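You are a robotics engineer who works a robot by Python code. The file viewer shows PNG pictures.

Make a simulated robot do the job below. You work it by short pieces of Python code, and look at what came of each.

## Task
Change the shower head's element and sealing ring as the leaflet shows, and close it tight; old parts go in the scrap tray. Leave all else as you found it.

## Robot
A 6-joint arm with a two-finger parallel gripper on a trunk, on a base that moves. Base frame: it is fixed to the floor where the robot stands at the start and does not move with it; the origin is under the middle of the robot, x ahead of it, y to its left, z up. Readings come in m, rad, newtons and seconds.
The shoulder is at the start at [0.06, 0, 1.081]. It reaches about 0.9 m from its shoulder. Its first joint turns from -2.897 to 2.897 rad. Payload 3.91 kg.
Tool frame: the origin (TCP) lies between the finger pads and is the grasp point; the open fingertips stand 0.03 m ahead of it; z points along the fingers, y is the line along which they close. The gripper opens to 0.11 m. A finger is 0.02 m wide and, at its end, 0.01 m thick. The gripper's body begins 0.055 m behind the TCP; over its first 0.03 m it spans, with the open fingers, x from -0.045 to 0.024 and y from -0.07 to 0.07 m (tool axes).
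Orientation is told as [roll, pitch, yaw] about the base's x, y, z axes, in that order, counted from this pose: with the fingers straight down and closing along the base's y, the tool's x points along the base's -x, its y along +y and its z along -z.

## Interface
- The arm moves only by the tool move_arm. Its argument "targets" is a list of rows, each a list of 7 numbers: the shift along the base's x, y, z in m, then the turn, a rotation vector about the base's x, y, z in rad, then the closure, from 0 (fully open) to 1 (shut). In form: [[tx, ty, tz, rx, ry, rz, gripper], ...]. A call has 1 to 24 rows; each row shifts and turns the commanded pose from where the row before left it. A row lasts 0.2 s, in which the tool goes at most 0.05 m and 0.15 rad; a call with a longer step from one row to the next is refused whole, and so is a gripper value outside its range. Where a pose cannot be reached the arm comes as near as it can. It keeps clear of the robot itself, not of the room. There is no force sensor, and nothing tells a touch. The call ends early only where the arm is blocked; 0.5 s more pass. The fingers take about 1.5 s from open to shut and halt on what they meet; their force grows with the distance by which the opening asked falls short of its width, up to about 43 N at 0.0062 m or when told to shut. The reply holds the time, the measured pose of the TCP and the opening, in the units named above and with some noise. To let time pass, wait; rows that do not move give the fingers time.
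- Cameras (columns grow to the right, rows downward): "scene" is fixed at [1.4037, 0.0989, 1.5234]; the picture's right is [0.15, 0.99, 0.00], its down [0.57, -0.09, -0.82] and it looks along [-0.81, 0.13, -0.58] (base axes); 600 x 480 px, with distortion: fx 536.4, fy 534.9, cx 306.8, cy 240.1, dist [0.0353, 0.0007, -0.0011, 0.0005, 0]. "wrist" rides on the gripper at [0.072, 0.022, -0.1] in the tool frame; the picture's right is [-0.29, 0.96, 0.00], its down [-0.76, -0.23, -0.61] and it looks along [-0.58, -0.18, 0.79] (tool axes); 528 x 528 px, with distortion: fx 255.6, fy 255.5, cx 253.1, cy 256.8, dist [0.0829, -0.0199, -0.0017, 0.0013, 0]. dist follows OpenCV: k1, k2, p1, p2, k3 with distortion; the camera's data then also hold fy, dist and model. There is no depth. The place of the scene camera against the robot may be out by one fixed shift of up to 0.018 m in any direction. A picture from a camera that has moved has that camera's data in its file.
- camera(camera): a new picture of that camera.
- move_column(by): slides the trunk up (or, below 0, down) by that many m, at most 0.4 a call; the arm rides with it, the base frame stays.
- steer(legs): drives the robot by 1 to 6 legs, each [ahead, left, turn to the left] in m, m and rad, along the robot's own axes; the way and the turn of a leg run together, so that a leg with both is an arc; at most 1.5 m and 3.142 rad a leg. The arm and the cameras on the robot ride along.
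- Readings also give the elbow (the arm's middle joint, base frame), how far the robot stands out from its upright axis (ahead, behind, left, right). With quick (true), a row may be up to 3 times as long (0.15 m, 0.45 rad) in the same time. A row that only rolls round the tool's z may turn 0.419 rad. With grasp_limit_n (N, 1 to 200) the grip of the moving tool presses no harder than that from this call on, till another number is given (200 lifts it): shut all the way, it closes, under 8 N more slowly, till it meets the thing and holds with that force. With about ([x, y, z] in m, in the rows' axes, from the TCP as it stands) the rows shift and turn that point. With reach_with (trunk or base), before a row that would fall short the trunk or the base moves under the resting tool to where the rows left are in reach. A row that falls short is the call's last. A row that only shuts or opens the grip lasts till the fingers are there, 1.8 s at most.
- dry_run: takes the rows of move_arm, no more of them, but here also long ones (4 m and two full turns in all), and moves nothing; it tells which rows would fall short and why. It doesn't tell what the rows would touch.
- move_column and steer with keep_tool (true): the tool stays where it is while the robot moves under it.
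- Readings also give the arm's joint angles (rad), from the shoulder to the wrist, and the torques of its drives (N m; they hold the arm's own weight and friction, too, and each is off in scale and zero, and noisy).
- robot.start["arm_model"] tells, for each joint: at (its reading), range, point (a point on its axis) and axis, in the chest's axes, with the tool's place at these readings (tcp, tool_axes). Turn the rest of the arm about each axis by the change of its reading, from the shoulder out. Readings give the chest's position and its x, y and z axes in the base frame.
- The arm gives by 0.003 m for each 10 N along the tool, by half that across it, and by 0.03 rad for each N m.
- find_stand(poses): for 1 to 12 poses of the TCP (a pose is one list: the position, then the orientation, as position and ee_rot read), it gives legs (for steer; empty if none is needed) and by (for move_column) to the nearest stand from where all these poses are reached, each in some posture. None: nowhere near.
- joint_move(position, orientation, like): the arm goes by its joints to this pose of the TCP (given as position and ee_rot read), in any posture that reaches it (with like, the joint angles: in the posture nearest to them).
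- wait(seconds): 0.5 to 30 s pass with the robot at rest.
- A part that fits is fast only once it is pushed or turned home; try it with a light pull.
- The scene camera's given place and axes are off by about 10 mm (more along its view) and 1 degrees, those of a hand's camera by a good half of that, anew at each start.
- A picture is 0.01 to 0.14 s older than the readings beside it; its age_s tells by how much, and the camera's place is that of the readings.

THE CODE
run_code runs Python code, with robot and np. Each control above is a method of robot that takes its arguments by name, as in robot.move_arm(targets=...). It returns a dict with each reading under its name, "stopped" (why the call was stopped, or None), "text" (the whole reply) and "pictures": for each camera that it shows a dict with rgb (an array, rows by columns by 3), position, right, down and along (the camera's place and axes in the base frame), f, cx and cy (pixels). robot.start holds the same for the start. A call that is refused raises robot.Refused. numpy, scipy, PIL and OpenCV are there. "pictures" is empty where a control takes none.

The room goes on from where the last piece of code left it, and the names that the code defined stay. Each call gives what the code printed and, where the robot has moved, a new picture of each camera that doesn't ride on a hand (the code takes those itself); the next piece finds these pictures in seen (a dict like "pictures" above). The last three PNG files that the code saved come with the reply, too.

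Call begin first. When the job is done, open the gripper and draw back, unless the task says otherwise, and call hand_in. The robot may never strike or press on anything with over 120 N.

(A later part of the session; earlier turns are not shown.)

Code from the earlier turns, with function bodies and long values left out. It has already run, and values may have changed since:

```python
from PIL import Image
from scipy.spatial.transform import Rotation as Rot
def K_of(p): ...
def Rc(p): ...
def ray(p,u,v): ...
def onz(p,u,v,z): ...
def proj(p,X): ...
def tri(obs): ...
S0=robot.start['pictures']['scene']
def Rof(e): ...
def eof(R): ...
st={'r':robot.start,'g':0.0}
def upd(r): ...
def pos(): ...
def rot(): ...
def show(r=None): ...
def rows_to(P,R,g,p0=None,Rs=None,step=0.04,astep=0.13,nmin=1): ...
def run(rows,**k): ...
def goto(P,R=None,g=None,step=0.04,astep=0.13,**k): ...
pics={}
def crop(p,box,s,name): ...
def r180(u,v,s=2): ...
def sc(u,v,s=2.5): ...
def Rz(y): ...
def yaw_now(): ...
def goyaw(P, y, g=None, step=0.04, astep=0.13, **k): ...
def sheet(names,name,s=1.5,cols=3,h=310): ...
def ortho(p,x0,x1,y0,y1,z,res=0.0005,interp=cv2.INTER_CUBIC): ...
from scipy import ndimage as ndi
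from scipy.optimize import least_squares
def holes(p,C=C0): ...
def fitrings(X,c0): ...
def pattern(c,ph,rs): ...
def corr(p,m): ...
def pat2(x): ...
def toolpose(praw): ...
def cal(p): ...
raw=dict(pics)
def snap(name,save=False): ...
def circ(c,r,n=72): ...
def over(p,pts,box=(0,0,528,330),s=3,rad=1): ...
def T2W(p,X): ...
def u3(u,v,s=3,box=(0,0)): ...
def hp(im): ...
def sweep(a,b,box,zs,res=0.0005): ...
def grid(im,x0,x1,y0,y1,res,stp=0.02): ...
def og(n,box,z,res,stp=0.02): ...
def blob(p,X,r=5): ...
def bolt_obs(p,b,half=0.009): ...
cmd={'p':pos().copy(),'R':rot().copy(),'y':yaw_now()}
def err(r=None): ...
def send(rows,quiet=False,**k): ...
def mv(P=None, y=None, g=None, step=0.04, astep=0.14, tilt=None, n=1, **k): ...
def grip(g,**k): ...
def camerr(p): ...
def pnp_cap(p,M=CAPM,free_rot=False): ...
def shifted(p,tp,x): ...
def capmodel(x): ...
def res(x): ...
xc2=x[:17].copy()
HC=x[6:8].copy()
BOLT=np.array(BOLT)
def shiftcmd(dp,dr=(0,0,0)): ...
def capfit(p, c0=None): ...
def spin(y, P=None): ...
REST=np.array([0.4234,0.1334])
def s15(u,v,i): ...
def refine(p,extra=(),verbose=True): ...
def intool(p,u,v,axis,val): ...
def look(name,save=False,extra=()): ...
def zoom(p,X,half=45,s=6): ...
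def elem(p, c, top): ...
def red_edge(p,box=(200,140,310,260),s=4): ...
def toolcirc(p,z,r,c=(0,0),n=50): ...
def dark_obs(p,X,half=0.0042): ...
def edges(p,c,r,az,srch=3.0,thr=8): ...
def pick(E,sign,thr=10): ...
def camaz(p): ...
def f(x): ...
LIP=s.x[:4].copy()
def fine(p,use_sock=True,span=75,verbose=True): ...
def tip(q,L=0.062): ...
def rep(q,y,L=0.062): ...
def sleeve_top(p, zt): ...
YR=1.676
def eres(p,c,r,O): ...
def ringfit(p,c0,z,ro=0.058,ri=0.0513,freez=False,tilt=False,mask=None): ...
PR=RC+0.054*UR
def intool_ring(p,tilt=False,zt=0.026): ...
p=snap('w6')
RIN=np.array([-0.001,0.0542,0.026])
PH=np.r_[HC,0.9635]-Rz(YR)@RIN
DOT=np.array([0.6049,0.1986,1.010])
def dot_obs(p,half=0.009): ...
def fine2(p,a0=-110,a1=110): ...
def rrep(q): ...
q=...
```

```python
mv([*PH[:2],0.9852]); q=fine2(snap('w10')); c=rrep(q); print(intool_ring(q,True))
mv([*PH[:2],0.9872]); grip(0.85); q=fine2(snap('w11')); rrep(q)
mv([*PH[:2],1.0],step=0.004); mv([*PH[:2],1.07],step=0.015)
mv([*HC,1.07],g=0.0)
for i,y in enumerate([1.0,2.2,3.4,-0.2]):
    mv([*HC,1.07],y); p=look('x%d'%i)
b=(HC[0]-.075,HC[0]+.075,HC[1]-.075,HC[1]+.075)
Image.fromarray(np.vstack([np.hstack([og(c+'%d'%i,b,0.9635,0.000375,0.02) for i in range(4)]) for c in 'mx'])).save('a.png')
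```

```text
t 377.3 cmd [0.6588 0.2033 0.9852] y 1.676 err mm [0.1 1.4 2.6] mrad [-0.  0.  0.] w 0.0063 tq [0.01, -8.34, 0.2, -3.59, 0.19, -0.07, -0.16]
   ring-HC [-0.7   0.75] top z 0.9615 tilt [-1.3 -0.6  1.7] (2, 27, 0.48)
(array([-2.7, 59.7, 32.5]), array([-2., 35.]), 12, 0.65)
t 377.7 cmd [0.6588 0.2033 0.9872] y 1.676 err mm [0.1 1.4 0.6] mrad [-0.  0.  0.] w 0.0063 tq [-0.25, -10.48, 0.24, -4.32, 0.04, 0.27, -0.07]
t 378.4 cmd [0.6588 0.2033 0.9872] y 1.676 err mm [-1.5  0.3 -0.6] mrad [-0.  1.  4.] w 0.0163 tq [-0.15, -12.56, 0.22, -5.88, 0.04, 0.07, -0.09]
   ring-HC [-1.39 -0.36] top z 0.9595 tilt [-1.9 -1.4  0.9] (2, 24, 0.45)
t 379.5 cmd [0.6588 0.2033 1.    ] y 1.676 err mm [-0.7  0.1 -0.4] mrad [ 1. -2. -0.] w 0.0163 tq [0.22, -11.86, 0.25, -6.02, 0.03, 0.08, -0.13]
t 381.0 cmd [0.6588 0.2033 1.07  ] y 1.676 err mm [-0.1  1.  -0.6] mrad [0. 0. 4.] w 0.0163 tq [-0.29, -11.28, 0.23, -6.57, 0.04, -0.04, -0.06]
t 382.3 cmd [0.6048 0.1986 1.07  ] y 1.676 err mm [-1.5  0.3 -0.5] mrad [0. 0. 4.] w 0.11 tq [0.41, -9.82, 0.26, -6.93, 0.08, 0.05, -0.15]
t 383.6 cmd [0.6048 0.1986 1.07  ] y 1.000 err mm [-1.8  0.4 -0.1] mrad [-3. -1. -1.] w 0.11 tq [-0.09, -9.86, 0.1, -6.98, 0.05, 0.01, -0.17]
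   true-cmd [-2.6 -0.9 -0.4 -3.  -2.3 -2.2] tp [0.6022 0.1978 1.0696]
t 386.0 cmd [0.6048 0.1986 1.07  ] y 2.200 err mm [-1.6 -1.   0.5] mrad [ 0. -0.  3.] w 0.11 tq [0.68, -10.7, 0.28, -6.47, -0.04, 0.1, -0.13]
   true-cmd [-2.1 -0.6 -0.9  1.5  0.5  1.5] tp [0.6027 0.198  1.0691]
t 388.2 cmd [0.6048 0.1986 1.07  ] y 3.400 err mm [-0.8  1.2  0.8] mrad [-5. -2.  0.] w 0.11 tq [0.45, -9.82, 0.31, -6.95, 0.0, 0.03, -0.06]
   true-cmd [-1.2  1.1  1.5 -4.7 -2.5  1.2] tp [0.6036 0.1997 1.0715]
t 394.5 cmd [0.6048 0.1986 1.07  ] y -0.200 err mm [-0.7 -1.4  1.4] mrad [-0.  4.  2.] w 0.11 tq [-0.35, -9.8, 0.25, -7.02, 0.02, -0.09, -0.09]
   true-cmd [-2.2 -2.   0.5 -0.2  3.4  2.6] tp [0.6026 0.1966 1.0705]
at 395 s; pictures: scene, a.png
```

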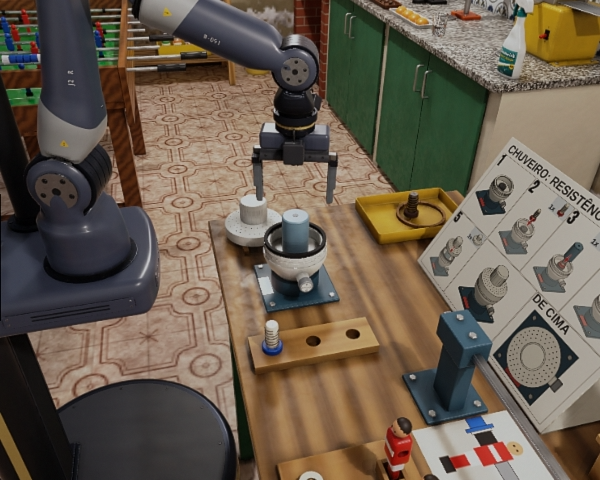

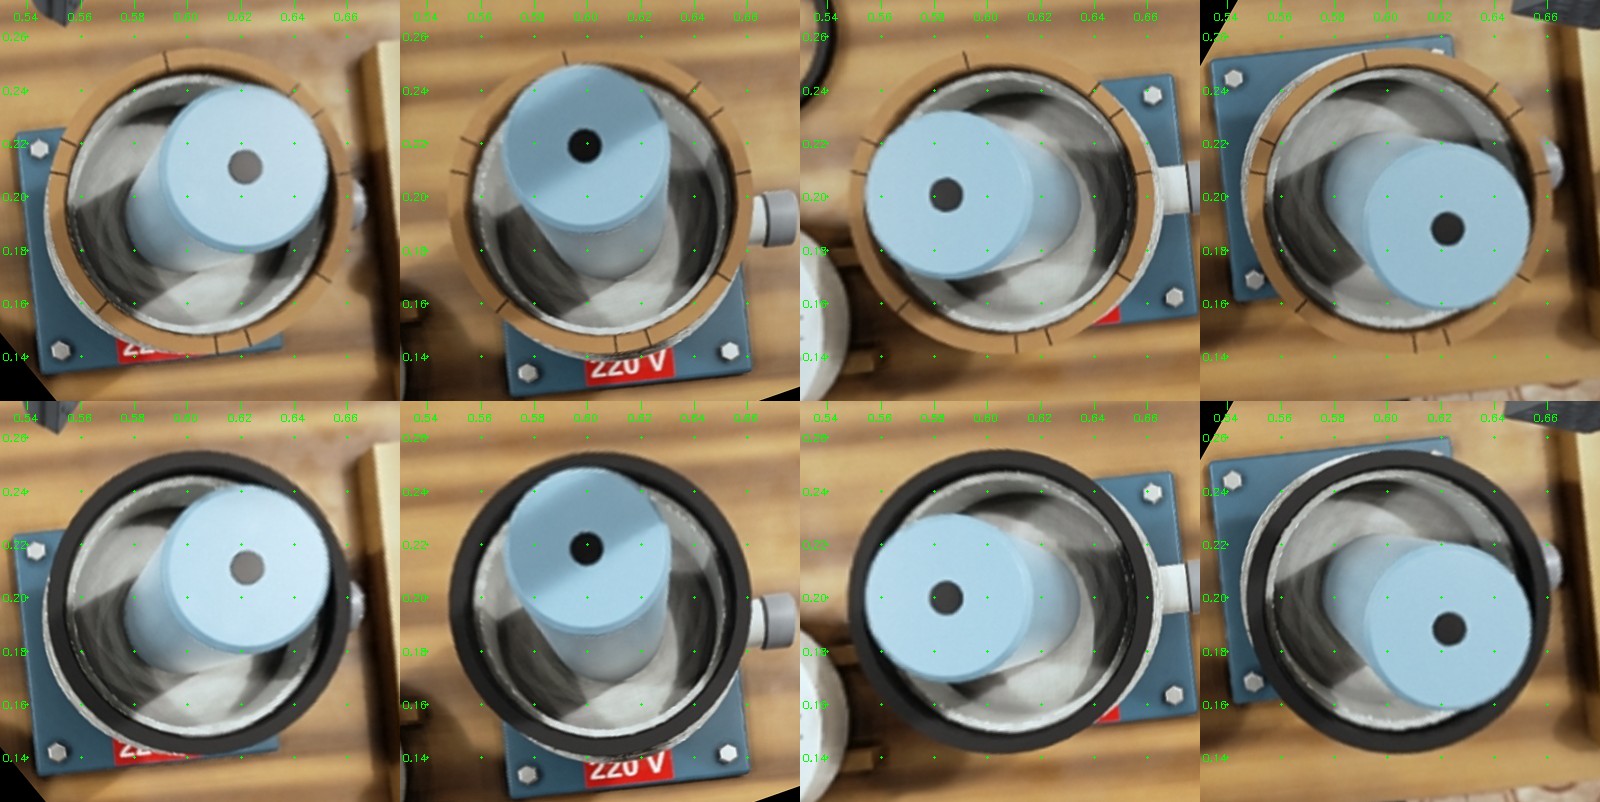

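```python
shiftcmd([-0.0015,-0.0003,0.0003])
mv([*HC,1.10],1.9)
Rt=Rof([0,-0.65,1.9]); tl=Rot.from_matrix(Rt@Rz(1.9).T).as_rotvec(); P=np.array([*HC,0.96])-Rt[:,2]*0.10
mv(P+[0,0,0.03],tilt=tl); mv(P); p=look('x4')
Image.fromarray(np.hstack([over(pics[n],[circ([*HC,0.9635],0.0575),circ([*HC,0.9565],0.0575)],box=(140,40,370,250),s=4) for n in ('m4','x4')])).save('a.png')
mv(P+[0,0,0.06]); mv([*REST,1.10],1.9,tilt=[0,0,0])
for i in range(4): print(ringfit(pics['x%d'%i],HC,0.9635,freez=True,tilt=True))
```

```text
t 398.0 cmd [0.6048 0.1986 1.1   ] y 1.900 err mm [ 0.1 -0.5  1.8] mrad [ 1. -3.  2.] w 0.11 tq [0.27, -9.82, 0.29, -6.8, 0.03, 0.04, -0.07]
t 399.7 cmd [0.6243 0.1413 1.0696] y 1.900 err mm [ 0.5 -1.3  1.1] mrad [-4. -5.  3.] w 0.11 tq [0.12, -5.07, 0.21, -6.2, 0.48, -0.1, -0.12]
t 401.1 cmd [0.6243 0.1413 1.0396] y 1.900 err mm [-2.6 -1.   0.4] mrad [-2. -5. -0.] w 0.11 tq [0.37, -5.4, 0.18, -5.89, 0.48, 0.06, -0.16]
   true-cmd [-3.4 -1.1  0.8 -3.1 -3.6  2.7] tp [0.6209 0.1402 1.0404]
t 402.0 cmd [0.6243 0.1413 1.0996] y 1.900 err mm [-0.7 -1.4 -1.3] mrad [-2. -5. -0.] w 0.11 tq [-0.31, -3.52, 0.16, -6.94, 0.57, -0.25, -0.16]
t 404.1 cmd [0.4234 0.1334 1.1   ] y 1.900 err mm [-0.  -0.1 -1.9] mrad [-3. -0.  2.] w 0.11 tq [0.54, -8.15, 0.32, -6.78, 0.13, -0.02, -0.14]
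(array([ 0.6054,  0.1989,  0.9604, -0.0068,  0.0042]), 90, 0.22)
(array([ 0.6042,  0.1993,  0.9595, -0.0046, -0.0034]), 93, 0.25)
(array([ 0.6035,  0.1985,  0.9607, -0.0005, -0.0034]), 72, 0.27)
(array([0.6053, 0.1977, 0.9604, 0.0058, 0.0098]), 91, 0.18)
at 404 s; pictures: scene, a.png
```

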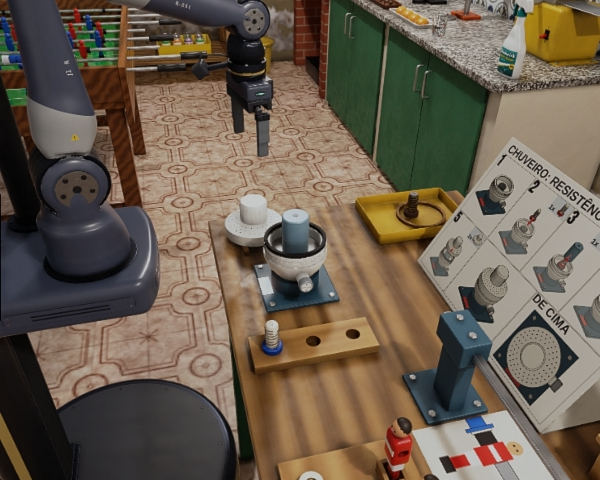

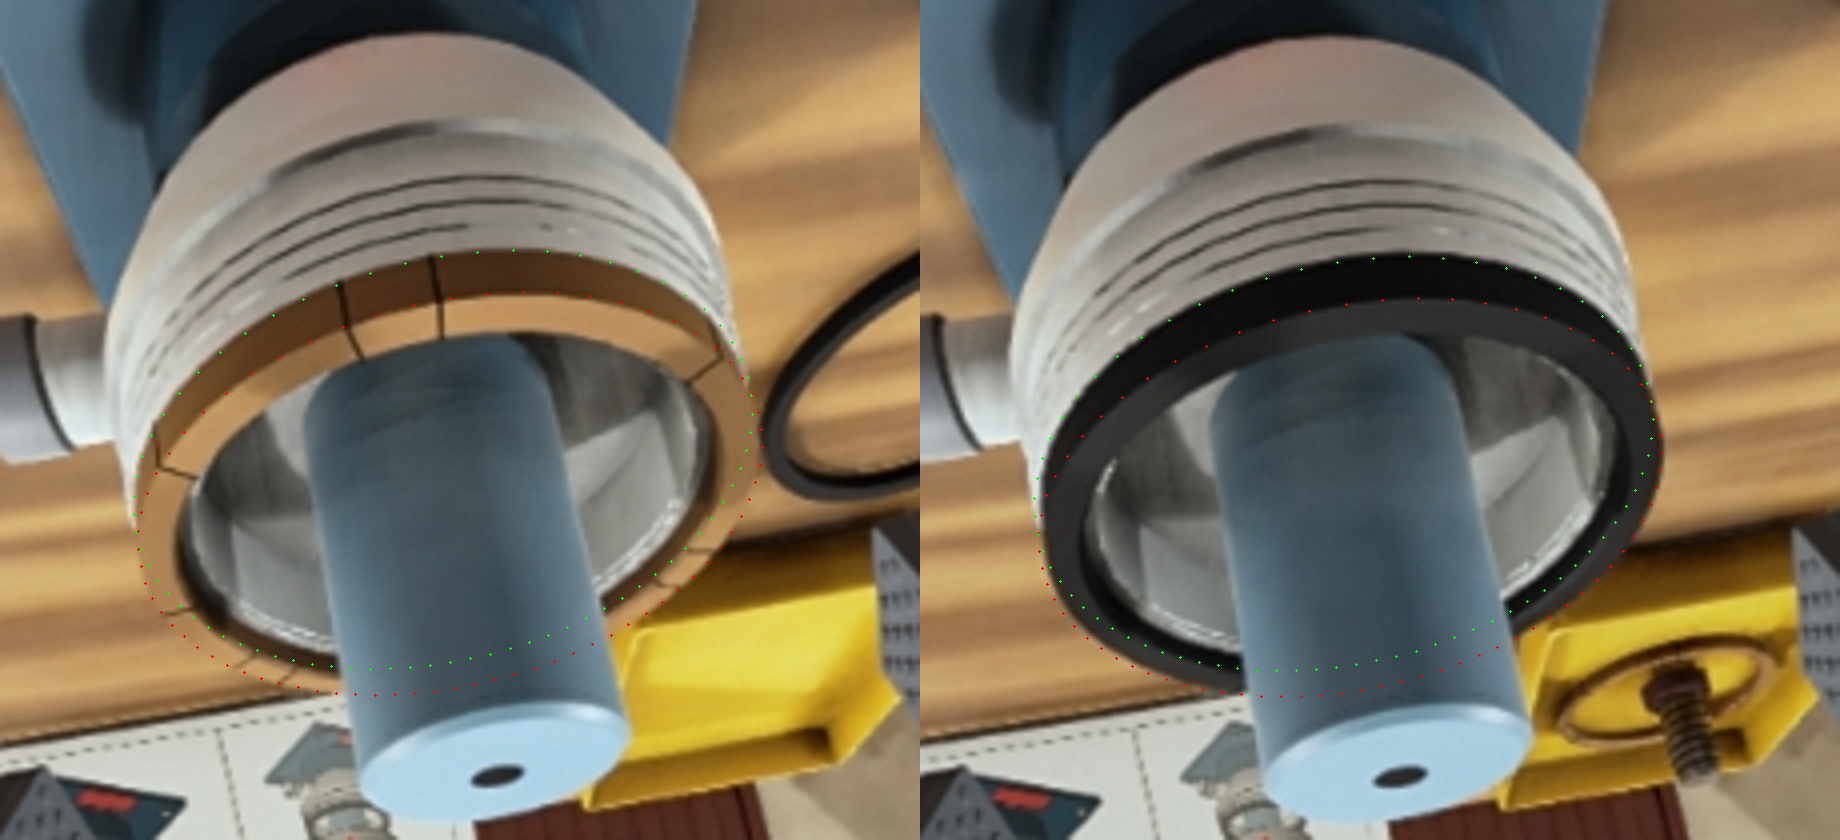

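```python
CR=np.array([0.4231,0.1329])
mv([*CR,1.08],g=0.15); spin(4.15); mv([*CR,0.99],4.15,step=0.025); p=snap('y0'); cf=capfit(p,[*CR,0.8885]); print(cf,(cf[0][:3]-p['tp'])*1000)
mv([*CR,0.932],step=0.015); p=snap('y1'); cf=capfit(p,[*CR,0.8885]); print(cf,(cf[0][:3]-p['tp'])*1000)
```

```text
t 404.9 cmd [0.4231 0.1329 1.08  ] y 1.900 err mm [-0.4  0.1  0.5] mrad [-4. -0.  2.] w 0.094 tq [0.3, -8.51, 0.35, -6.82, 0.05, 0.06, -0.15]
t 406.7 cmd [0.4231 0.1329 1.08  ] y 4.150 err mm [-0.3  1.1 -0.3] mrad [3. 4. 6.] w 0.094 tq [0.19, -8.22, 0.19, -6.56, 0.1, -0.07, -0.13]
t 407.9 cmd [0.4231 0.1329 0.99  ] y 4.150 err mm [-0.3  0.4 -0.9] mrad [0. 4. 4.] w 0.094 tq [0.1, -9.71, 0.24, -5.17, -0.01, 0.09, -0.11]
(array([0.4234, 0.1329, 0.887 , 0.7421]), 57, np.float64(0.05574235005460082)) [   0.2432   -0.7268 -101.1431]
t 409.1 cmd [0.4231 0.1329 0.932 ] y 4.150 err mm [ 1.1 -2.4  0.6] mrad [0. 4. 4.] w 0.094 tq [0.54, -10.47, 0.22, -4.13, 0.0, -0.09, -0.17]
(array([0.4234, 0.1331, 0.8889, 0.7414]), 47, np.float64(0.043049514168174596)) [  0.3707   1.1405 -44.7076]
at 409 s; pictures: scene
```

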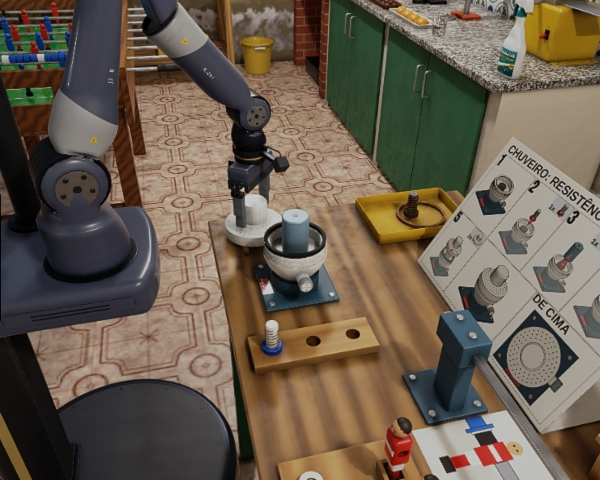

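```python
mv([CR[0]+0.0002,CR[1]+0.0008,0.930]); p=snap('y2'); cf=capfit(p,[*CR,0.8885]); print((cf[0][:3]-p['tp'])*1000)
grip(1.0,grasp_limit_n=7); grip(1.0,grasp_limit_n=200)
mv([*cmd['p'][:2],0.95],step=0.006); mv([*CR,1.125],step=0.03)
def cap_in_tool(p):
    c0=p['tp']+p['tR']@np.array([0,0,0.043]); x=capfit(p,c0)[0]; h=holes(p,x[:3]+[0,0,0.002])
    def M(x):
        y=xc2.copy(); y[6:9]=0; y[9]=x[3]; return pat2(y)@Rot.from_rotvec([x[4],x[5],0]).as_matrix().T+x[:3]
    x=np.r_[x,0,0]; idx=np.linalg.norm(h[:,None]-proj(p,M(x))[None],axis=2).argmin(1)
    s=least_squares(lambda x:(proj(p,M(x)[idx])-h).ravel(),x,x_scale=[.001]*3+[.02]*3,loss='soft_l1',f_scale=0.2); x=s.x
    ax=Rot.from_rotvec([x[4],x[5],0]).as_matrix()[:,2]
    return p['tR'].T@(x[:3]-p['tp']),p['tR'].T@ax,x[3]
p=snap('y3'); print(cap_in_tool(p)); print('before',cap_in_tool(pics['v2']))
```

```text
t 409.6 cmd [0.4233 0.1337 0.93  ] y 4.150 err mm [ 2.1 -1.7  0.3] mrad [0. 4. 4.] w 0.094 tq [-0.02, -10.47, 0.18, -4.54, 0.03, -0.02, -0.09]
[ -0.2636   0.8582 -42.1875]
t 413.3 cmd [0.4233 0.1337 0.93  ] y 4.150 err mm [-0.7 -2.3  0.5] mrad [-1. -1.  2.] w 0.056 tq [0.39, -10.38, 0.23, -4.02, -0.04, 0.03, -0.11]
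t 413.8 cmd [0.4233 0.1337 0.93  ] y 4.150 err mm [-0.3 -2.   0.5] mrad [-1. -1.  2.] w 0.0557 tq [0.33, -10.56, 0.23, -4.15, 0.14, 0.06, -0.23]
t 414.9 cmd [0.4233 0.1337 0.95  ] y 4.150 err mm [0.9 0.9 0.2] mrad [-1. -1.  2.] w 0.0557 tq [0.01, -11.03, 0.3, -4.89, -0.01, 0.08, -0.13]
t 416.6 cmd [0.4231 0.1329 1.125 ] y 4.150 err mm [ 4.2 -0.9  1.2] mrad [-1. -1.  2.] w 0.0557 tq [0.28, -7.22, 0.31, -7.12, 0.04, -0.07, -0.15]
(array([0.0004, 0.0002, 0.0422]), array([-0.0015,  0.0003, -1.    ]), np.float64(0.7455773348031528))
before (array([0.0001, 0.0004, 0.0435]), array([-0.0059, -0.0025, -1.    ]), np.float64(0.24377778647009288))
at 417 s; pictures: scene
```

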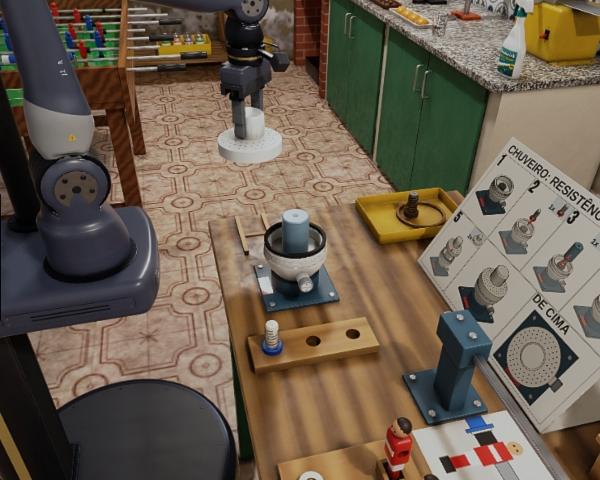

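```python
mv([*HC,1.125],step=0.03); mv([*HC,1.09],step=0.012); p=look('y4')
mv([*HC,1.062],step=0.007); p=look('y5',True)
```

```text
t 418.5 cmd [0.6048 0.1986 1.125 ] y 4.150 err mm [1.  0.5 2. ] mrad [-1. -1.  2.] w 0.0557 tq [-0.27, -10.3, 0.24, -7.29, -0.01, -0.05, -0.08]
t 419.6 cmd [0.6048 0.1986 1.09  ] y 4.150 err mm [0.4 0.2 2.5] mrad [-1. -1.  2.] w 0.0557 tq [-0.47, -10.49, 0.27, -6.76, -0.01, -0.03, -0.07]
   true-cmd [ 0.4  0.9  2.2 -2.6  1.2  4.4] tp [0.6051 0.1995 1.0922]
t 420.9 cmd [0.6048 0.1986 1.062 ] y 4.150 err mm [1.  1.4 0.5] mrad [-2.  0.  2.] w 0.0557 tq [0.23, -11.07, 0.29, -6.74, 0.03, -0.02, -0.16]
   true-cmd [ 0.4  0.8  0.8 -3.2  0.6  5.2] tp [0.6051 0.1994 1.0628]
at 421 s; pictures: scene, y5.png
```

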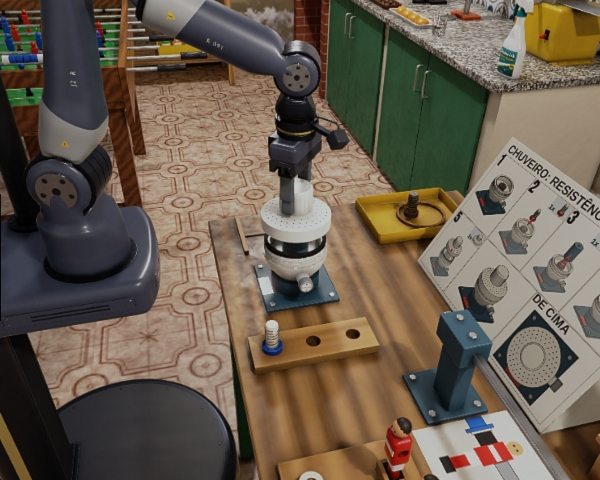

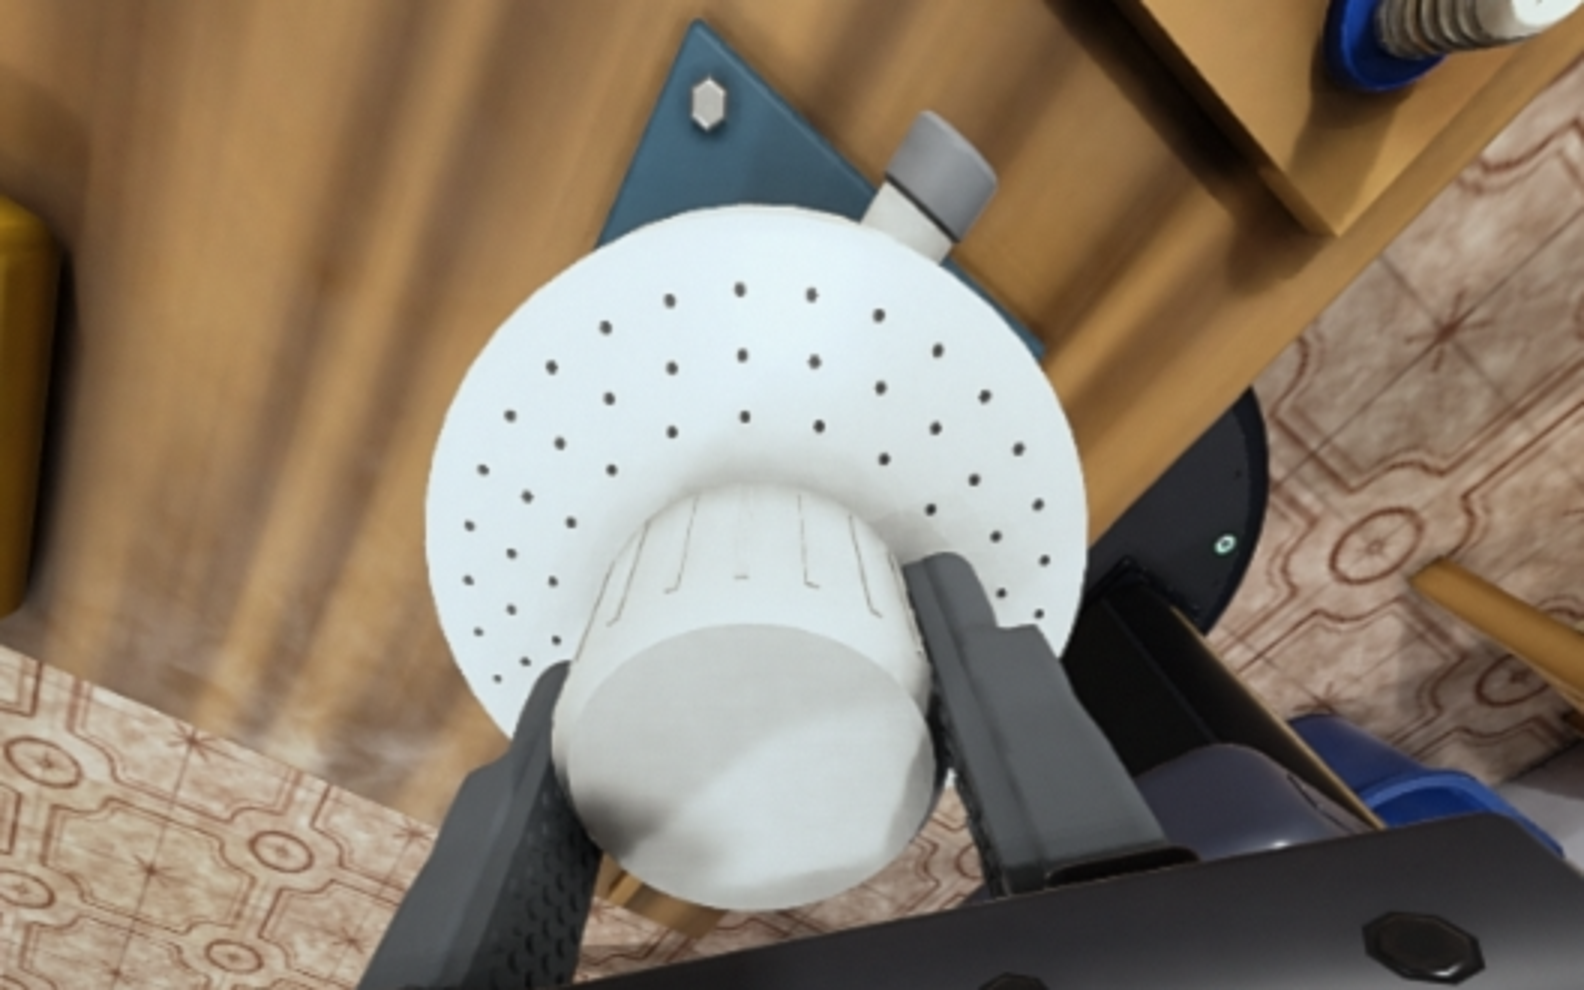

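```python
shiftcmd([0.0004,0.0007,0.0008],[-0.002,0,0.002])
for z in list(np.arange(1.055,1.024,-0.004))+list(np.arange(1.024,1.011,-0.002)):
    mv([*HC,z]); p=refine(snap('y6'),verbose=False); c=p['tp']+p['tR']@np.array([0.0004,0.0002,0.0422]); print('    cap-HC',((c[:2]-HC)*1000).round(1),'capz %.4f'%c[2])
    if st['r']['joint torques'][1]>-9.3: break
s_=robot.camera(camera='scene')['pictures']['scene']; crop(s_,(240,150,360,320),6,'b')
```

```text
t 421.6 cmd [0.6048 0.1986 1.055 ] y 4.152 err mm [-0.3 -0.6  0. ] mrad [-1. -1.  0.] w 0.0557 tq [-0.25, -11.08, 0.27, -6.77, -0.03, 0.06, -0.07]
    cap-HC [ 0.9 -0.4] capz 1.0123
t 422.0 cmd [0.6048 0.1986 1.051 ] y 4.152 err mm [-1.2  0.6 -0.9] mrad [-2.  0.  0.] w 0.0557 tq [0.0, -11.0, 0.26, -6.54, -0.02, -0.03, -0.09]
    cap-HC [-0.2  0.2] capz 1.0086
t 423.3 cmd [0.6048 0.1986 1.047 ] y 4.152 err mm [0.3 0.6 0.4] mrad [-1. -1.  0.] w 0.0557 tq [-0.39, -11.1, 0.23, -6.44, 0.02, -0.08, -0.07]
    cap-HC [-0.1  0.7] capz 1.0038
t 423.8 cmd [0.6048 0.1986 1.043 ] y 4.152 err mm [-0.5 -0.9 -0.6] mrad [-2.  0.  0.] w 0.0557 tq [-0.02, -11.01, 0.23, -6.55, 0.02, -0.05, -0.13]
    cap-HC [-0.6 -0.9] capz 0.9994
t 424.4 cmd [0.6048 0.1986 1.039 ] y 4.152 err mm [-0.1 -2.3 -0.9] mrad [-1. -1.  0.] w 0.0557 tq [0.51, -11.25, 0.24, -6.41, 0.03, -0.04, -0.15]
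    cap-HC [-0.8 -0.9] capz 0.9955
t 424.9 cmd [0.6048 0.1986 1.035 ] y 4.152 err mm [-0.2 -0.2 -0.2] mrad [-2.  0.  0.] w 0.0557 tq [-0.04, -11.28, 0.33, -6.74, 0.02, -0.03, -0.14]
    cap-HC [-0.9  0. ] capz 0.9926
t 425.4 cmd [0.6048 0.1986 1.031 ] y 4.152 err mm [ 0.2 -0.5 -0.3] mrad [-2.  0.  0.] w 0.0557 tq [0.02, -11.13, 0.21, -6.47, -0.01, -0.04, -0.08]
    cap-HC [-0.2 -0.5] capz 0.9882
t 426.0 cmd [0.6048 0.1986 1.027 ] y 4.152 err mm [-0.7  0.4  0.1] mrad [-1. -1.  0.] w 0.0557 tq [-0.23, -10.86, 0.22, -6.13, 0.01, -0.06, -0.07]
    cap-HC [-0.8 -0.9] capz 0.9849
t 426.5 cmd [0.6048 0.1986 1.024 ] y 4.152 err mm [ 0.3 -1.7  1. ] mrad [-1. -1.  0.] w 0.0557 tq [-0.37, -11.48, 0.23, -5.92, 0.01, 0.03, -0.07]
    cap-HC [-1. -1.] capz 0.9820
t 427.2 cmd [0.6048 0.1986 1.022 ] y 4.152 err mm [-1.4 -0.6  0.6] mrad [-1. -1.  0.] w 0.0557 tq [-0.42, -11.38, 0.26, -6.07, -0.06, -0.04, -0.07]
    cap-HC [-0.5 -1.2] capz 0.9804
t 427.8 cmd [0.6048 0.1986 1.02  ] y 4.152 err mm [-0.2 -1.3  0. ] mrad [ 2. -0.  0.] w 0.0557 tq [0.58, -10.96, 0.19, -5.67, -0.01, 0.41, -0.12]
    cap-HC [-0.1 -0.6] capz 0.9782
t 428.3 cmd [0.6048 0.1986 1.018 ] y 4.152 err mm [ 0.5 -0.9  1.9] mrad [-1.  2.  0.] w 0.0558 tq [0.55, -9.47, 0.26, -4.98, -0.46, 0.54, -0.03]
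    cap-HC [-0.2 -0.2] capz 0.9785
t 428.7 cmd [0.6048 0.1986 1.016 ] y 4.152 err mm [ 0.5 -0.9  3.9] mrad [-1.  2.  0.] w 0.0558 tq [-0.47, -8.1, 0.27, -1.87, 0.09, 0.53, -0.19]
    cap-HC [-0.2 -0.3] capz 0.9786
at 429 s; pictures: scene, b.png
```

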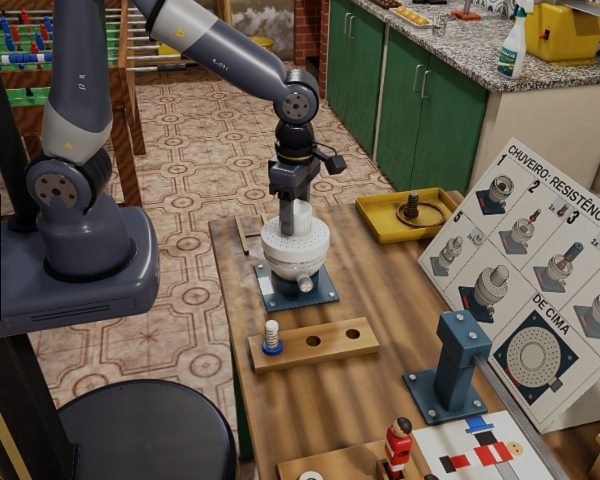

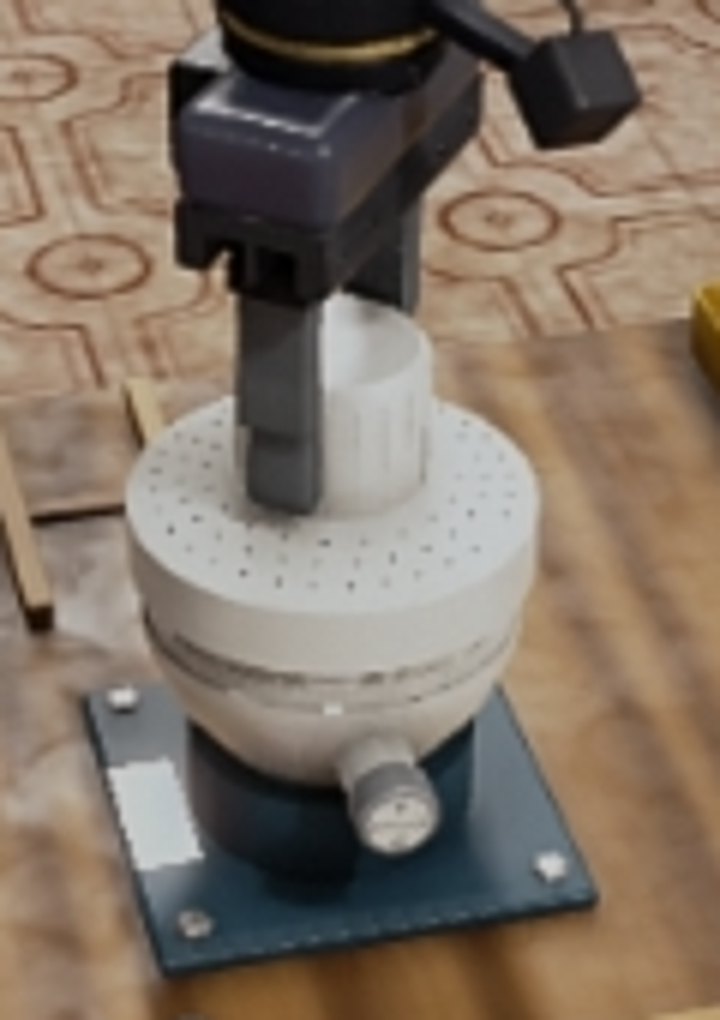

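```python
Z0=1.0172; YS=cmd['y']; tot=0
def capz(name='z'):
    p=refine(snap(name),verbose=False); c,ax,a=cap_in_tool(p); C=p['tp']+p['tR']@c; return C,a,(p['tR']@ax)
for y in np.arange(3.8,-1.31,-0.51):
    mv([*HC,Z0-0.00064*(YS-y)],y,astep=0.11); C,a,ax=capz(); print('    turned %.2f'%(YS-y),'cap',C,'ang %.3f'%a,'axis',ax[:2])
    if st['r']['joint torques'][6]>0.3: break
```

```text
t 429.9 cmd [0.6048 0.1986 1.017 ] y 3.800 err mm [ 0.4 -0.8  2.7] mrad [-2.  3.  5.] w 0.0558 tq [-0.23, -8.25, 0.16, -3.25, 0.18, -0.01, -0.03]
    turned 0.35 cap [0.6047 0.1987 0.9762] ang 0.396 axis [-0.0007  0.0011]
t 431.2 cmd [0.6048 0.1986 1.0166] y 3.290 err mm [ 0.3 -0.6  2.8] mrad [-1.  3.  5.] w 0.0558 tq [0.58, -7.85, 0.23, -2.83, -0.41, 0.69, -0.05]
    turned 0.86 cap [0.6048 0.1986 0.9765] ang 3.028 axis [0.0003 0.0001]
t 432.5 cmd [0.6048 0.1986 1.0163] y 2.780 err mm [ 0.5 -0.1  2.6] mrad [0. 1. 6.] w 0.0558 tq [0.31, -8.34, 0.36, -2.38, -0.55, 0.39, -0.13]
    turned 1.37 cap [0.6041 0.1988 0.9772] ang 2.518 axis [0.0021 0.0004]
t 433.8 cmd [0.6048 0.1986 1.016 ] y 2.270 err mm [ 0.6 -0.   2.6] mrad [2. 3. 7.] w 0.0558 tq [-0.15, -8.18, 0.16, -3.51, 0.31, 0.07, -0.26]
    turned 1.88 cap [0.6047 0.1987 0.9761] ang 2.008 axis [ 0.0003 -0.0003]
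t 435.1 cmd [0.6048 0.1986 1.0157] y 1.760 err mm [0.8 0.3 3.8] mrad [3. 1. 9.] w 0.0558 tq [-0.36, -8.28, 0.16, -2.2, 0.17, 0.15, -0.01]
    turned 2.39 cap [0.6047 0.1987 0.9761] ang 1.501 axis [ 0.0016 -0.0015]
t 436.4 cmd [0.6048 0.1986 1.0153] y 1.250 err mm [1.  0.3 3.9] mrad [2. 0. 3.] w 0.0558 tq [-0.27, -7.87, 0.21, -2.98, 0.23, 0.54, -0.03]
    turned 2.90 cap [0.6048 0.1987 0.976 ] ang 0.987 axis [0.0027 0.002 ]
t 437.7 cmd [0.6048 0.1986 1.015 ] y 0.740 err mm [1.2 0.6 2.1] mrad [ 2. -1.  7.] w 0.0558 tq [-0.18, -7.16, 0.26, -1.52, 0.3, 0.95, -0.06]
    turned 3.41 cap [0.6047 0.1985 0.9748] ang 0.480 axis [ 0.0008 -0.0008]
t 439.0 cmd [0.6048 0.1986 1.0147] y 0.230 err mm [1.3 0.4 2.1] mrad [ 1. -3.  8.] w 0.0558 tq [-0.41, -7.14, 0.19, -3.13, 0.26, 0.16, -0.02]
    turned 3.92 cap [0.6047 0.1983 0.9752] ang 3.111 axis [ 0.0009 -0.0009]
t 440.3 cmd [0.6048 0.1986 1.0144] y -0.280 err mm [1.  0.1 2.2] mrad [-1. -1.  3.] w 0.0558 tq [-1.11, -7.15, 0.16, -2.05, 0.65, 0.36, -0.1]
    turned 4.43 cap [0.6048 0.1987 0.9751] ang 2.599 axis [-0.0002  0.0003]
t 441.6 cmd [0.6048 0.1986 1.014 ] y -0.790 err mm [ 0.9 -0.   2.3] mrad [-1. -3. 12.] w 0.0558 tq [-0.97, -8.83, 0.25, -3.53, 0.76, 0.08, -0.05]
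    turned 4.94 cap [0.6046 0.1986 0.9741] ang 2.095 axis [-0.0009 -0.0002]
t 443.0 cmd [0.6048 0.1986 1.0137] y -1.300 err mm [0.7 0.2 3.6] mrad [-2.  1. 10.] w 0.0558 tq [-1.45, -6.49, 0.2, -1.31, 0.73, 0.36, -0.12]
    turned 5.45 cap [0.6046 0.1986 0.9734] ang 1.585 axis [-0.0012  0.0008]
at 443 s; pictures: scene
```

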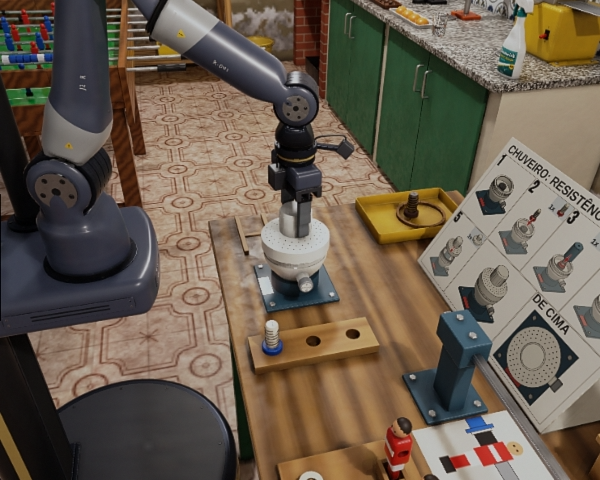

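```python
tot=5.45
mv([*HC,1.0155]); grip(0.2); spin(4.15); mv([*HC,1.0155],4.15); grip(1.0); C,a,ax=capz(); print(C,a)
Z0=1.0145; YS=4.15
for y in np.arange(3.65,-1.31,-0.55):
    mv([*HC,Z0-0.00064*(YS-y)],y,astep=0.11); C,a,ax=capz(); print('    turned %.2f'%(tot+YS-y),'cap',C,'ang %.3f'%a,'axis',ax[:2])
    if st['r']['joint torques'][6]>0.3: break
```

```text
t 443.4 cmd [0.6048 0.1986 1.0155] y -1.300 err mm [0.7 0.2 1.8] mrad [-2.  1.  9.] w 0.0558 tq [0.35, -8.71, 0.28, -3.68, 0.2, 0.26, -0.15]
t 444.3 cmd [0.6048 0.1986 1.0155] y -1.300 err mm [ 0.8 -0.7 -3.8] mrad [-4.  1.  9.] w 0.0874 tq [-0.2, -11.33, 0.4, -6.26, 0.02, 0.05, -0.08]
t 447.9 cmd [0.6048 0.1986 1.0155] y 4.150 err mm [-1.  -2.3 -2.7] mrad [ 5. -2.  7.] w 0.0874 tq [0.49, -10.94, 0.21, -5.85, 0.0, -0.09, -0.12]
t 448.3 cmd [0.6048 0.1986 1.0155] y 4.150 err mm [-1.1 -1.1 -1. ] mrad [ 3. -3.  9.] w 0.0874 tq [-0.29, -10.63, 0.22, -6.29, 0.01, 0.06, -0.07]
t 449.6 cmd [0.6048 0.1986 1.0155] y 4.150 err mm [-0.7 -1.1 -0.9] mrad [-1. -1.  9.] w 0.0572 tq [-0.61, -10.87, 0.28, -4.72, 0.24, 0.27, -0.11]
[0.6048 0.1986 0.9737] 1.5822789277219622
t 451.0 cmd [0.6048 0.1986 1.0142] y 3.650 err mm [-1.1 -0.6  0.1] mrad [-2. -2. 10.] w 0.0572 tq [-0.39, -9.33, 0.2, -4.61, 0.16, 0.39, -0.05]
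    turned 5.95 cap [0.6049 0.1987 0.9735] ang 1.085 axis [0.0009 0.0003]
t 452.4 cmd [0.6048 0.1986 1.0138] y 3.100 err mm [-0.5 -0.4 -1.3] mrad [-2. -2.  8.] w 0.0572 tq [0.79, -8.49, 0.23, -4.05, -0.28, 0.33, -0.08]
    turned 6.50 cap [0.605  0.1986 0.9736] ang 0.535 axis [-0.0003  0.    ]
t 454.0 cmd [0.6048 0.1986 1.0135] y 2.550 err mm [ 0.4  1.3 -2.1] mrad [-2.  0.  4.] w 0.0572 tq [0.88, -10.16, 0.21, -4.26, -0.23, 0.16, -0.05]
    turned 7.05 cap [0.6049 0.1983 0.9727] ang 3.120 axis [ 0.0017 -0.0033]
t 455.5 cmd [0.6048 0.1986 1.0131] y 2.000 err mm [ 0.2  1.5 -0.3] mrad [-2.  2.  6.] w 0.0572 tq [1.03, -10.39, 0.35, -3.62, -0.2, 0.74, -0.05]
    turned 7.60 cap [0.6048 0.1986 0.9723] ang 2.573 axis [0.0007 0.0005]
t 457.1 cmd [0.6048 0.1986 1.0128] y 1.450 err mm [ 0.   1.  -0.3] mrad [-2.  2.  9.] w 0.0572 tq [-0.15, -9.18, 0.19, -1.77, 0.21, 0.9, -0.06]
    turned 8.15 cap [0.6047 0.1987 0.9729] ang 2.025 axis [0.0013 0.0008]
t 458.7 cmd [0.6048 0.1986 1.0124] y 0.900 err mm [ 1.4  0.7 -0.8] mrad [-1.  3.  6.] w 0.0572 tq [-0.25, -8.92, 0.26, -2.29, 0.2, 1.28, -0.03]
    turned 8.70 cap [0.6049 0.1984 0.9721] ang 1.472 axis [ 0.0016 -0.0008]
t 460.1 cmd [0.6048 0.1986 1.0121] y 0.350 err mm [ 2.7 -0.  -0.9] mrad [ 2.  1. 11.] w 0.0572 tq [-0.13, -9.29, 0.33, -2.64, 0.37, 0.55, -0.04]
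    turned 9.25 cap [0.6047 0.1984 0.9715] ang 0.927 axis [0.0019 0.    ]
t 461.7 cmd [0.6048 0.1986 1.0117] y -0.200 err mm [ 2.3  1.2 -1.8] mrad [2. 1. 5.] w 0.0572 tq [-1.6, -9.0, 0.19, -2.83, 0.58, 0.68, -0.06]
    turned 9.80 cap [0.6047 0.1984 0.9706] ang 0.371 axis [-0.0006 -0.0001]
t 463.2 cmd [0.6048 0.1986 1.0114] y -0.750 err mm [ 2.2 -0.  -0.1] mrad [ 4. -1.  7.] w 0.0572 tq [-1.59, -9.2, 0.24, -3.75, 0.51, 0.17, -0.05]
    turned 10.35 cap [0.6048 0.1986 0.9715] ang 2.965 axis [-0.001  -0.0021]
t 464.7 cmd [0.6048 0.1986 1.011 ] y -1.300 err mm [ 1.7 -0.4 -0. ] mrad [ 3. -2.  5.] w 0.0572 tq [-0.45, -8.55, 0.22, -3.14, 0.06, -0.02, -0.11]
    turned 10.90 cap [0.6044 0.1987 0.9707] ang 2.416 axis [-0.0021 -0.0002]
at 465 s; pictures: scene
```

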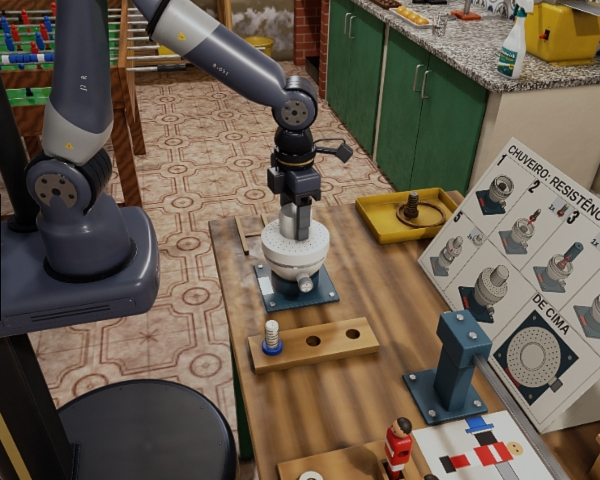

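```python
tot=10.9
mv([*HC,1.0125]); grip(0.2); spin(3.6); mv([*HC,1.0135],3.6); grip(1.0); C,a,ax=capz(); print(C,a)
Z0=1.0125; YS=3.6
for d in [0.4,0.8,1.1,1.3,1.45,1.6,1.75,1.9,2.0,2.1,2.2,2.3,2.35,2.4]:
    y=YS-d; mv([*HC,Z0-0.00064*d],y,astep=0.08); C,a,ax=capz(); print('    turned %.2f'%(tot+d),'cap',C,'ang %.3f'%a,'axis',ax[:2])
    if st['r']['joint torques'][6]>0.55: break
```

```text
t 465.1 cmd [0.6048 0.1986 1.0125] y -1.300 err mm [ 1.7 -0.4 -1.5] mrad [ 3. -2.  5.] w 0.0572 tq [-0.25, -8.8, 0.28, -5.5, 0.2, -0.16, -0.08]
t 465.9 cmd [0.6048 0.1986 1.0125] y -1.300 err mm [ 0.5 -1.2 -4.4] mrad [ 3. -2.  4.] w 0.0879 tq [-0.21, -11.42, 0.3, -5.73, 0.01, 0.03, -0.11]
t 469.0 cmd [0.6048 0.1986 1.0125] y 3.600 err mm [ 0.3  0.1 -4.6] mrad [ 1. -0. 11.] w 0.0879 tq [-0.58, -11.71, 0.28, -5.77, -0.01, 0.1, -0.16]
t 469.5 cmd [0.6048 0.1986 1.0135] y 3.600 err mm [ 0.8 -1.2 -4.8] mrad [ 1. -0. 11.] w 0.0879 tq [0.41, -11.31, 0.19, -6.21, 0.06, 0.06, -0.12]
t 470.8 cmd [0.6048 0.1986 1.0135] y 3.600 err mm [ 0.9  0.2 -3.8] mrad [-0. -1. 11.] w 0.0565 tq [0.86, -10.63, 0.27, -6.49, -0.45, -0.11, -0.06]
[0.6048 0.1988 0.9703] 2.412531609587795
t 472.2 cmd [0.6048 0.1986 1.0122] y 3.200 err mm [ 0.8  0.4 -2.8] mrad [-2. -0. 16.] w 0.0565 tq [1.02, -9.7, 0.13, -4.79, -0.4, 0.29, -0.04]
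    turned 11.30 cap [0.6048 0.1989 0.9704] ang 2.016 axis [0.0001 0.0009]
t 473.6 cmd [0.6048 0.1986 1.012 ] y 2.800 err mm [ 0.4  0.1 -2.7] mrad [-1.  0. 16.] w 0.0565 tq [1.17, -9.72, 0.35, -4.66, -0.31, 0.12, -0.08]
    turned 11.70 cap [0.605  0.1989 0.9704] ang 1.616 axis [-0.0003 -0.0003]
t 474.8 cmd [0.6048 0.1986 1.0118] y 2.500 err mm [ 0.5  0.3 -2.7] mrad [-2.  2.  8.] w 0.0565 tq [1.15, -10.34, 0.27, -4.3, -0.38, 0.07, -0.03]
    turned 12.00 cap [0.6048 0.1989 0.9697] ang 1.312 axis [ 0.0014 -0.0014]
t 475.6 cmd [0.6048 0.1986 1.0117] y 2.300 err mm [ 0.6  0.4 -2.7] mrad [-1.  2. 16.] w 0.0565 tq [1.1, -9.69, 0.23, -4.38, -0.06, 0.32, 0.04]
    turned 12.20 cap [0.6048 0.1986 0.9694] ang 1.119 axis [-0.     -0.0015]
t 476.4 cmd [0.6048 0.1986 1.0116] y 2.150 err mm [ 0.6  0.4 -2.7] mrad [-2.  2. 18.] w 0.0565 tq [0.2, -10.04, 0.29, -3.25, 0.25, 0.81, 0.22]
    turned 12.35 cap [0.6049 0.1985 0.9697] ang 0.972 axis [ 0.0017 -0.0028]
t 477.1 cmd [0.6048 0.1986 1.0115] y 2.000 err mm [ 0.7  0.5 -2.7] mrad [-1.  0. 24.] w 0.0565 tq [1.24, -9.44, 0.23, -3.28, -0.1, 0.81, 0.33]
    turned 12.50 cap [0.6048 0.1985 0.9689] ang 0.824 axis [ 0.0016 -0.003 ]
t 477.8 cmd [0.6048 0.1986 1.0114] y 1.850 err mm [ 0.8  0.9 -1.9] mrad [ 1.  1. 51.] w 0.0569 tq [0.62, -9.92, 0.31, -3.57, 1.07, 0.61, 1.36]
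    turned 12.65 cap [0.6047 0.1985 0.9692] ang 0.731 axis [ 0.0005 -0.0016]
at 478 s; pictures: scene
```

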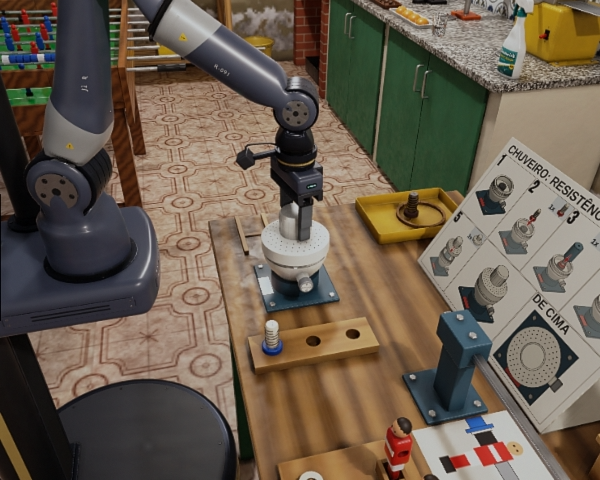

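```python
mv(y=cmd['y']+0.025); C,a,ax=capz(); print(C,a)
grip(0.15); C,a,ax=capz(); print(C,a)
mv([*HC,1.10],step=0.015,g=0.0); shiftcmd([0.0005,0,-0.004],[0,0,0.01])
for i,y in enumerate([1.7,0.1]):
    mv([*HC,1.10],y); p=look('fin%d'%i); print(capfit(p))
for n in ('h0','h5'): print('start',capfit(refine(cal(raw[n]),verbose=False)))
s_=robot.camera(camera='scene')['pictures']['scene']
Image.fromarray(np.hstack([over(S0,[],(240,190,360,320),6),over(s_,[],(240,190,360,320),6)])).save('a.png')
```

```text
t 478.2 cmd [0.6048 0.1986 1.0114] y 1.875 err mm [ 0.8  0.9 -1.9] mrad [ 1.  1. 26.] w 0.0567 tq [0.41, -9.63, 0.26, -4.43, 0.56, 0.22, 0.47]
[0.6047 0.1985 0.9692] 0.7317956545345843
t 479.1 cmd [0.6048 0.1986 1.0114] y 1.875 err mm [ 0.4 -0.  -4. ] mrad [-1. -0.  8.] w 0.0938 tq [0.02, -11.35, 0.3, -5.9, 0.02, 0.05, -0.07]
[0.6051 0.1986 0.9689] 0.7317206542688345
t 480.9 cmd [0.6048 0.1986 1.1   ] y 1.875 err mm [ 0.5  0.4 -2.1] mrad [-1. -0.  8.] w 0.1097 tq [0.38, -9.93, 0.28, -7.19, 0.05, 0.08, -0.14]
t 481.8 cmd [0.6048 0.1986 1.1   ] y 1.700 err mm [-1.3 -1.1  1.5] mrad [ 1. -3.  1.] w 0.1097 tq [-0.28, -9.38, 0.31, -6.83, 0.05, -0.04, -0.16]
   true-cmd [-1.6 -1.5  1.   1.9 -2.1 -0.1] tp [0.6031 0.1971 1.101 ]
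(array([0.6046, 0.1984, 0.9687, 0.7318]), 62, np.float64(0.05590008532308843))
t 484.6 cmd [0.6048 0.1986 1.1   ] y 0.100 err mm [ 0.5 -1.8  0.5] mrad [-3. -3. -4.] w 0.1097 tq [-0.28, -9.53, 0.15, -7.16, 0.0, -0.03, -0.12]
   true-cmd [-1.4 -0.6  0.8 -3.2 -3.6 -6.3] tp [0.6034 0.198  1.1008]
(array([0.6047, 0.1986, 0.9694, 0.7316]), 62, np.float64(0.0670702327061008))
start (array([0.6046, 0.1987, 0.9677, 0.1056]), 67, np.float64(0.05913403919620919))
start (array([0.6045, 0.1982, 0.968 , 0.1053]), 60, np.float64(0.058750120082095236))
at 485 s; pictures: scene, a.png
```

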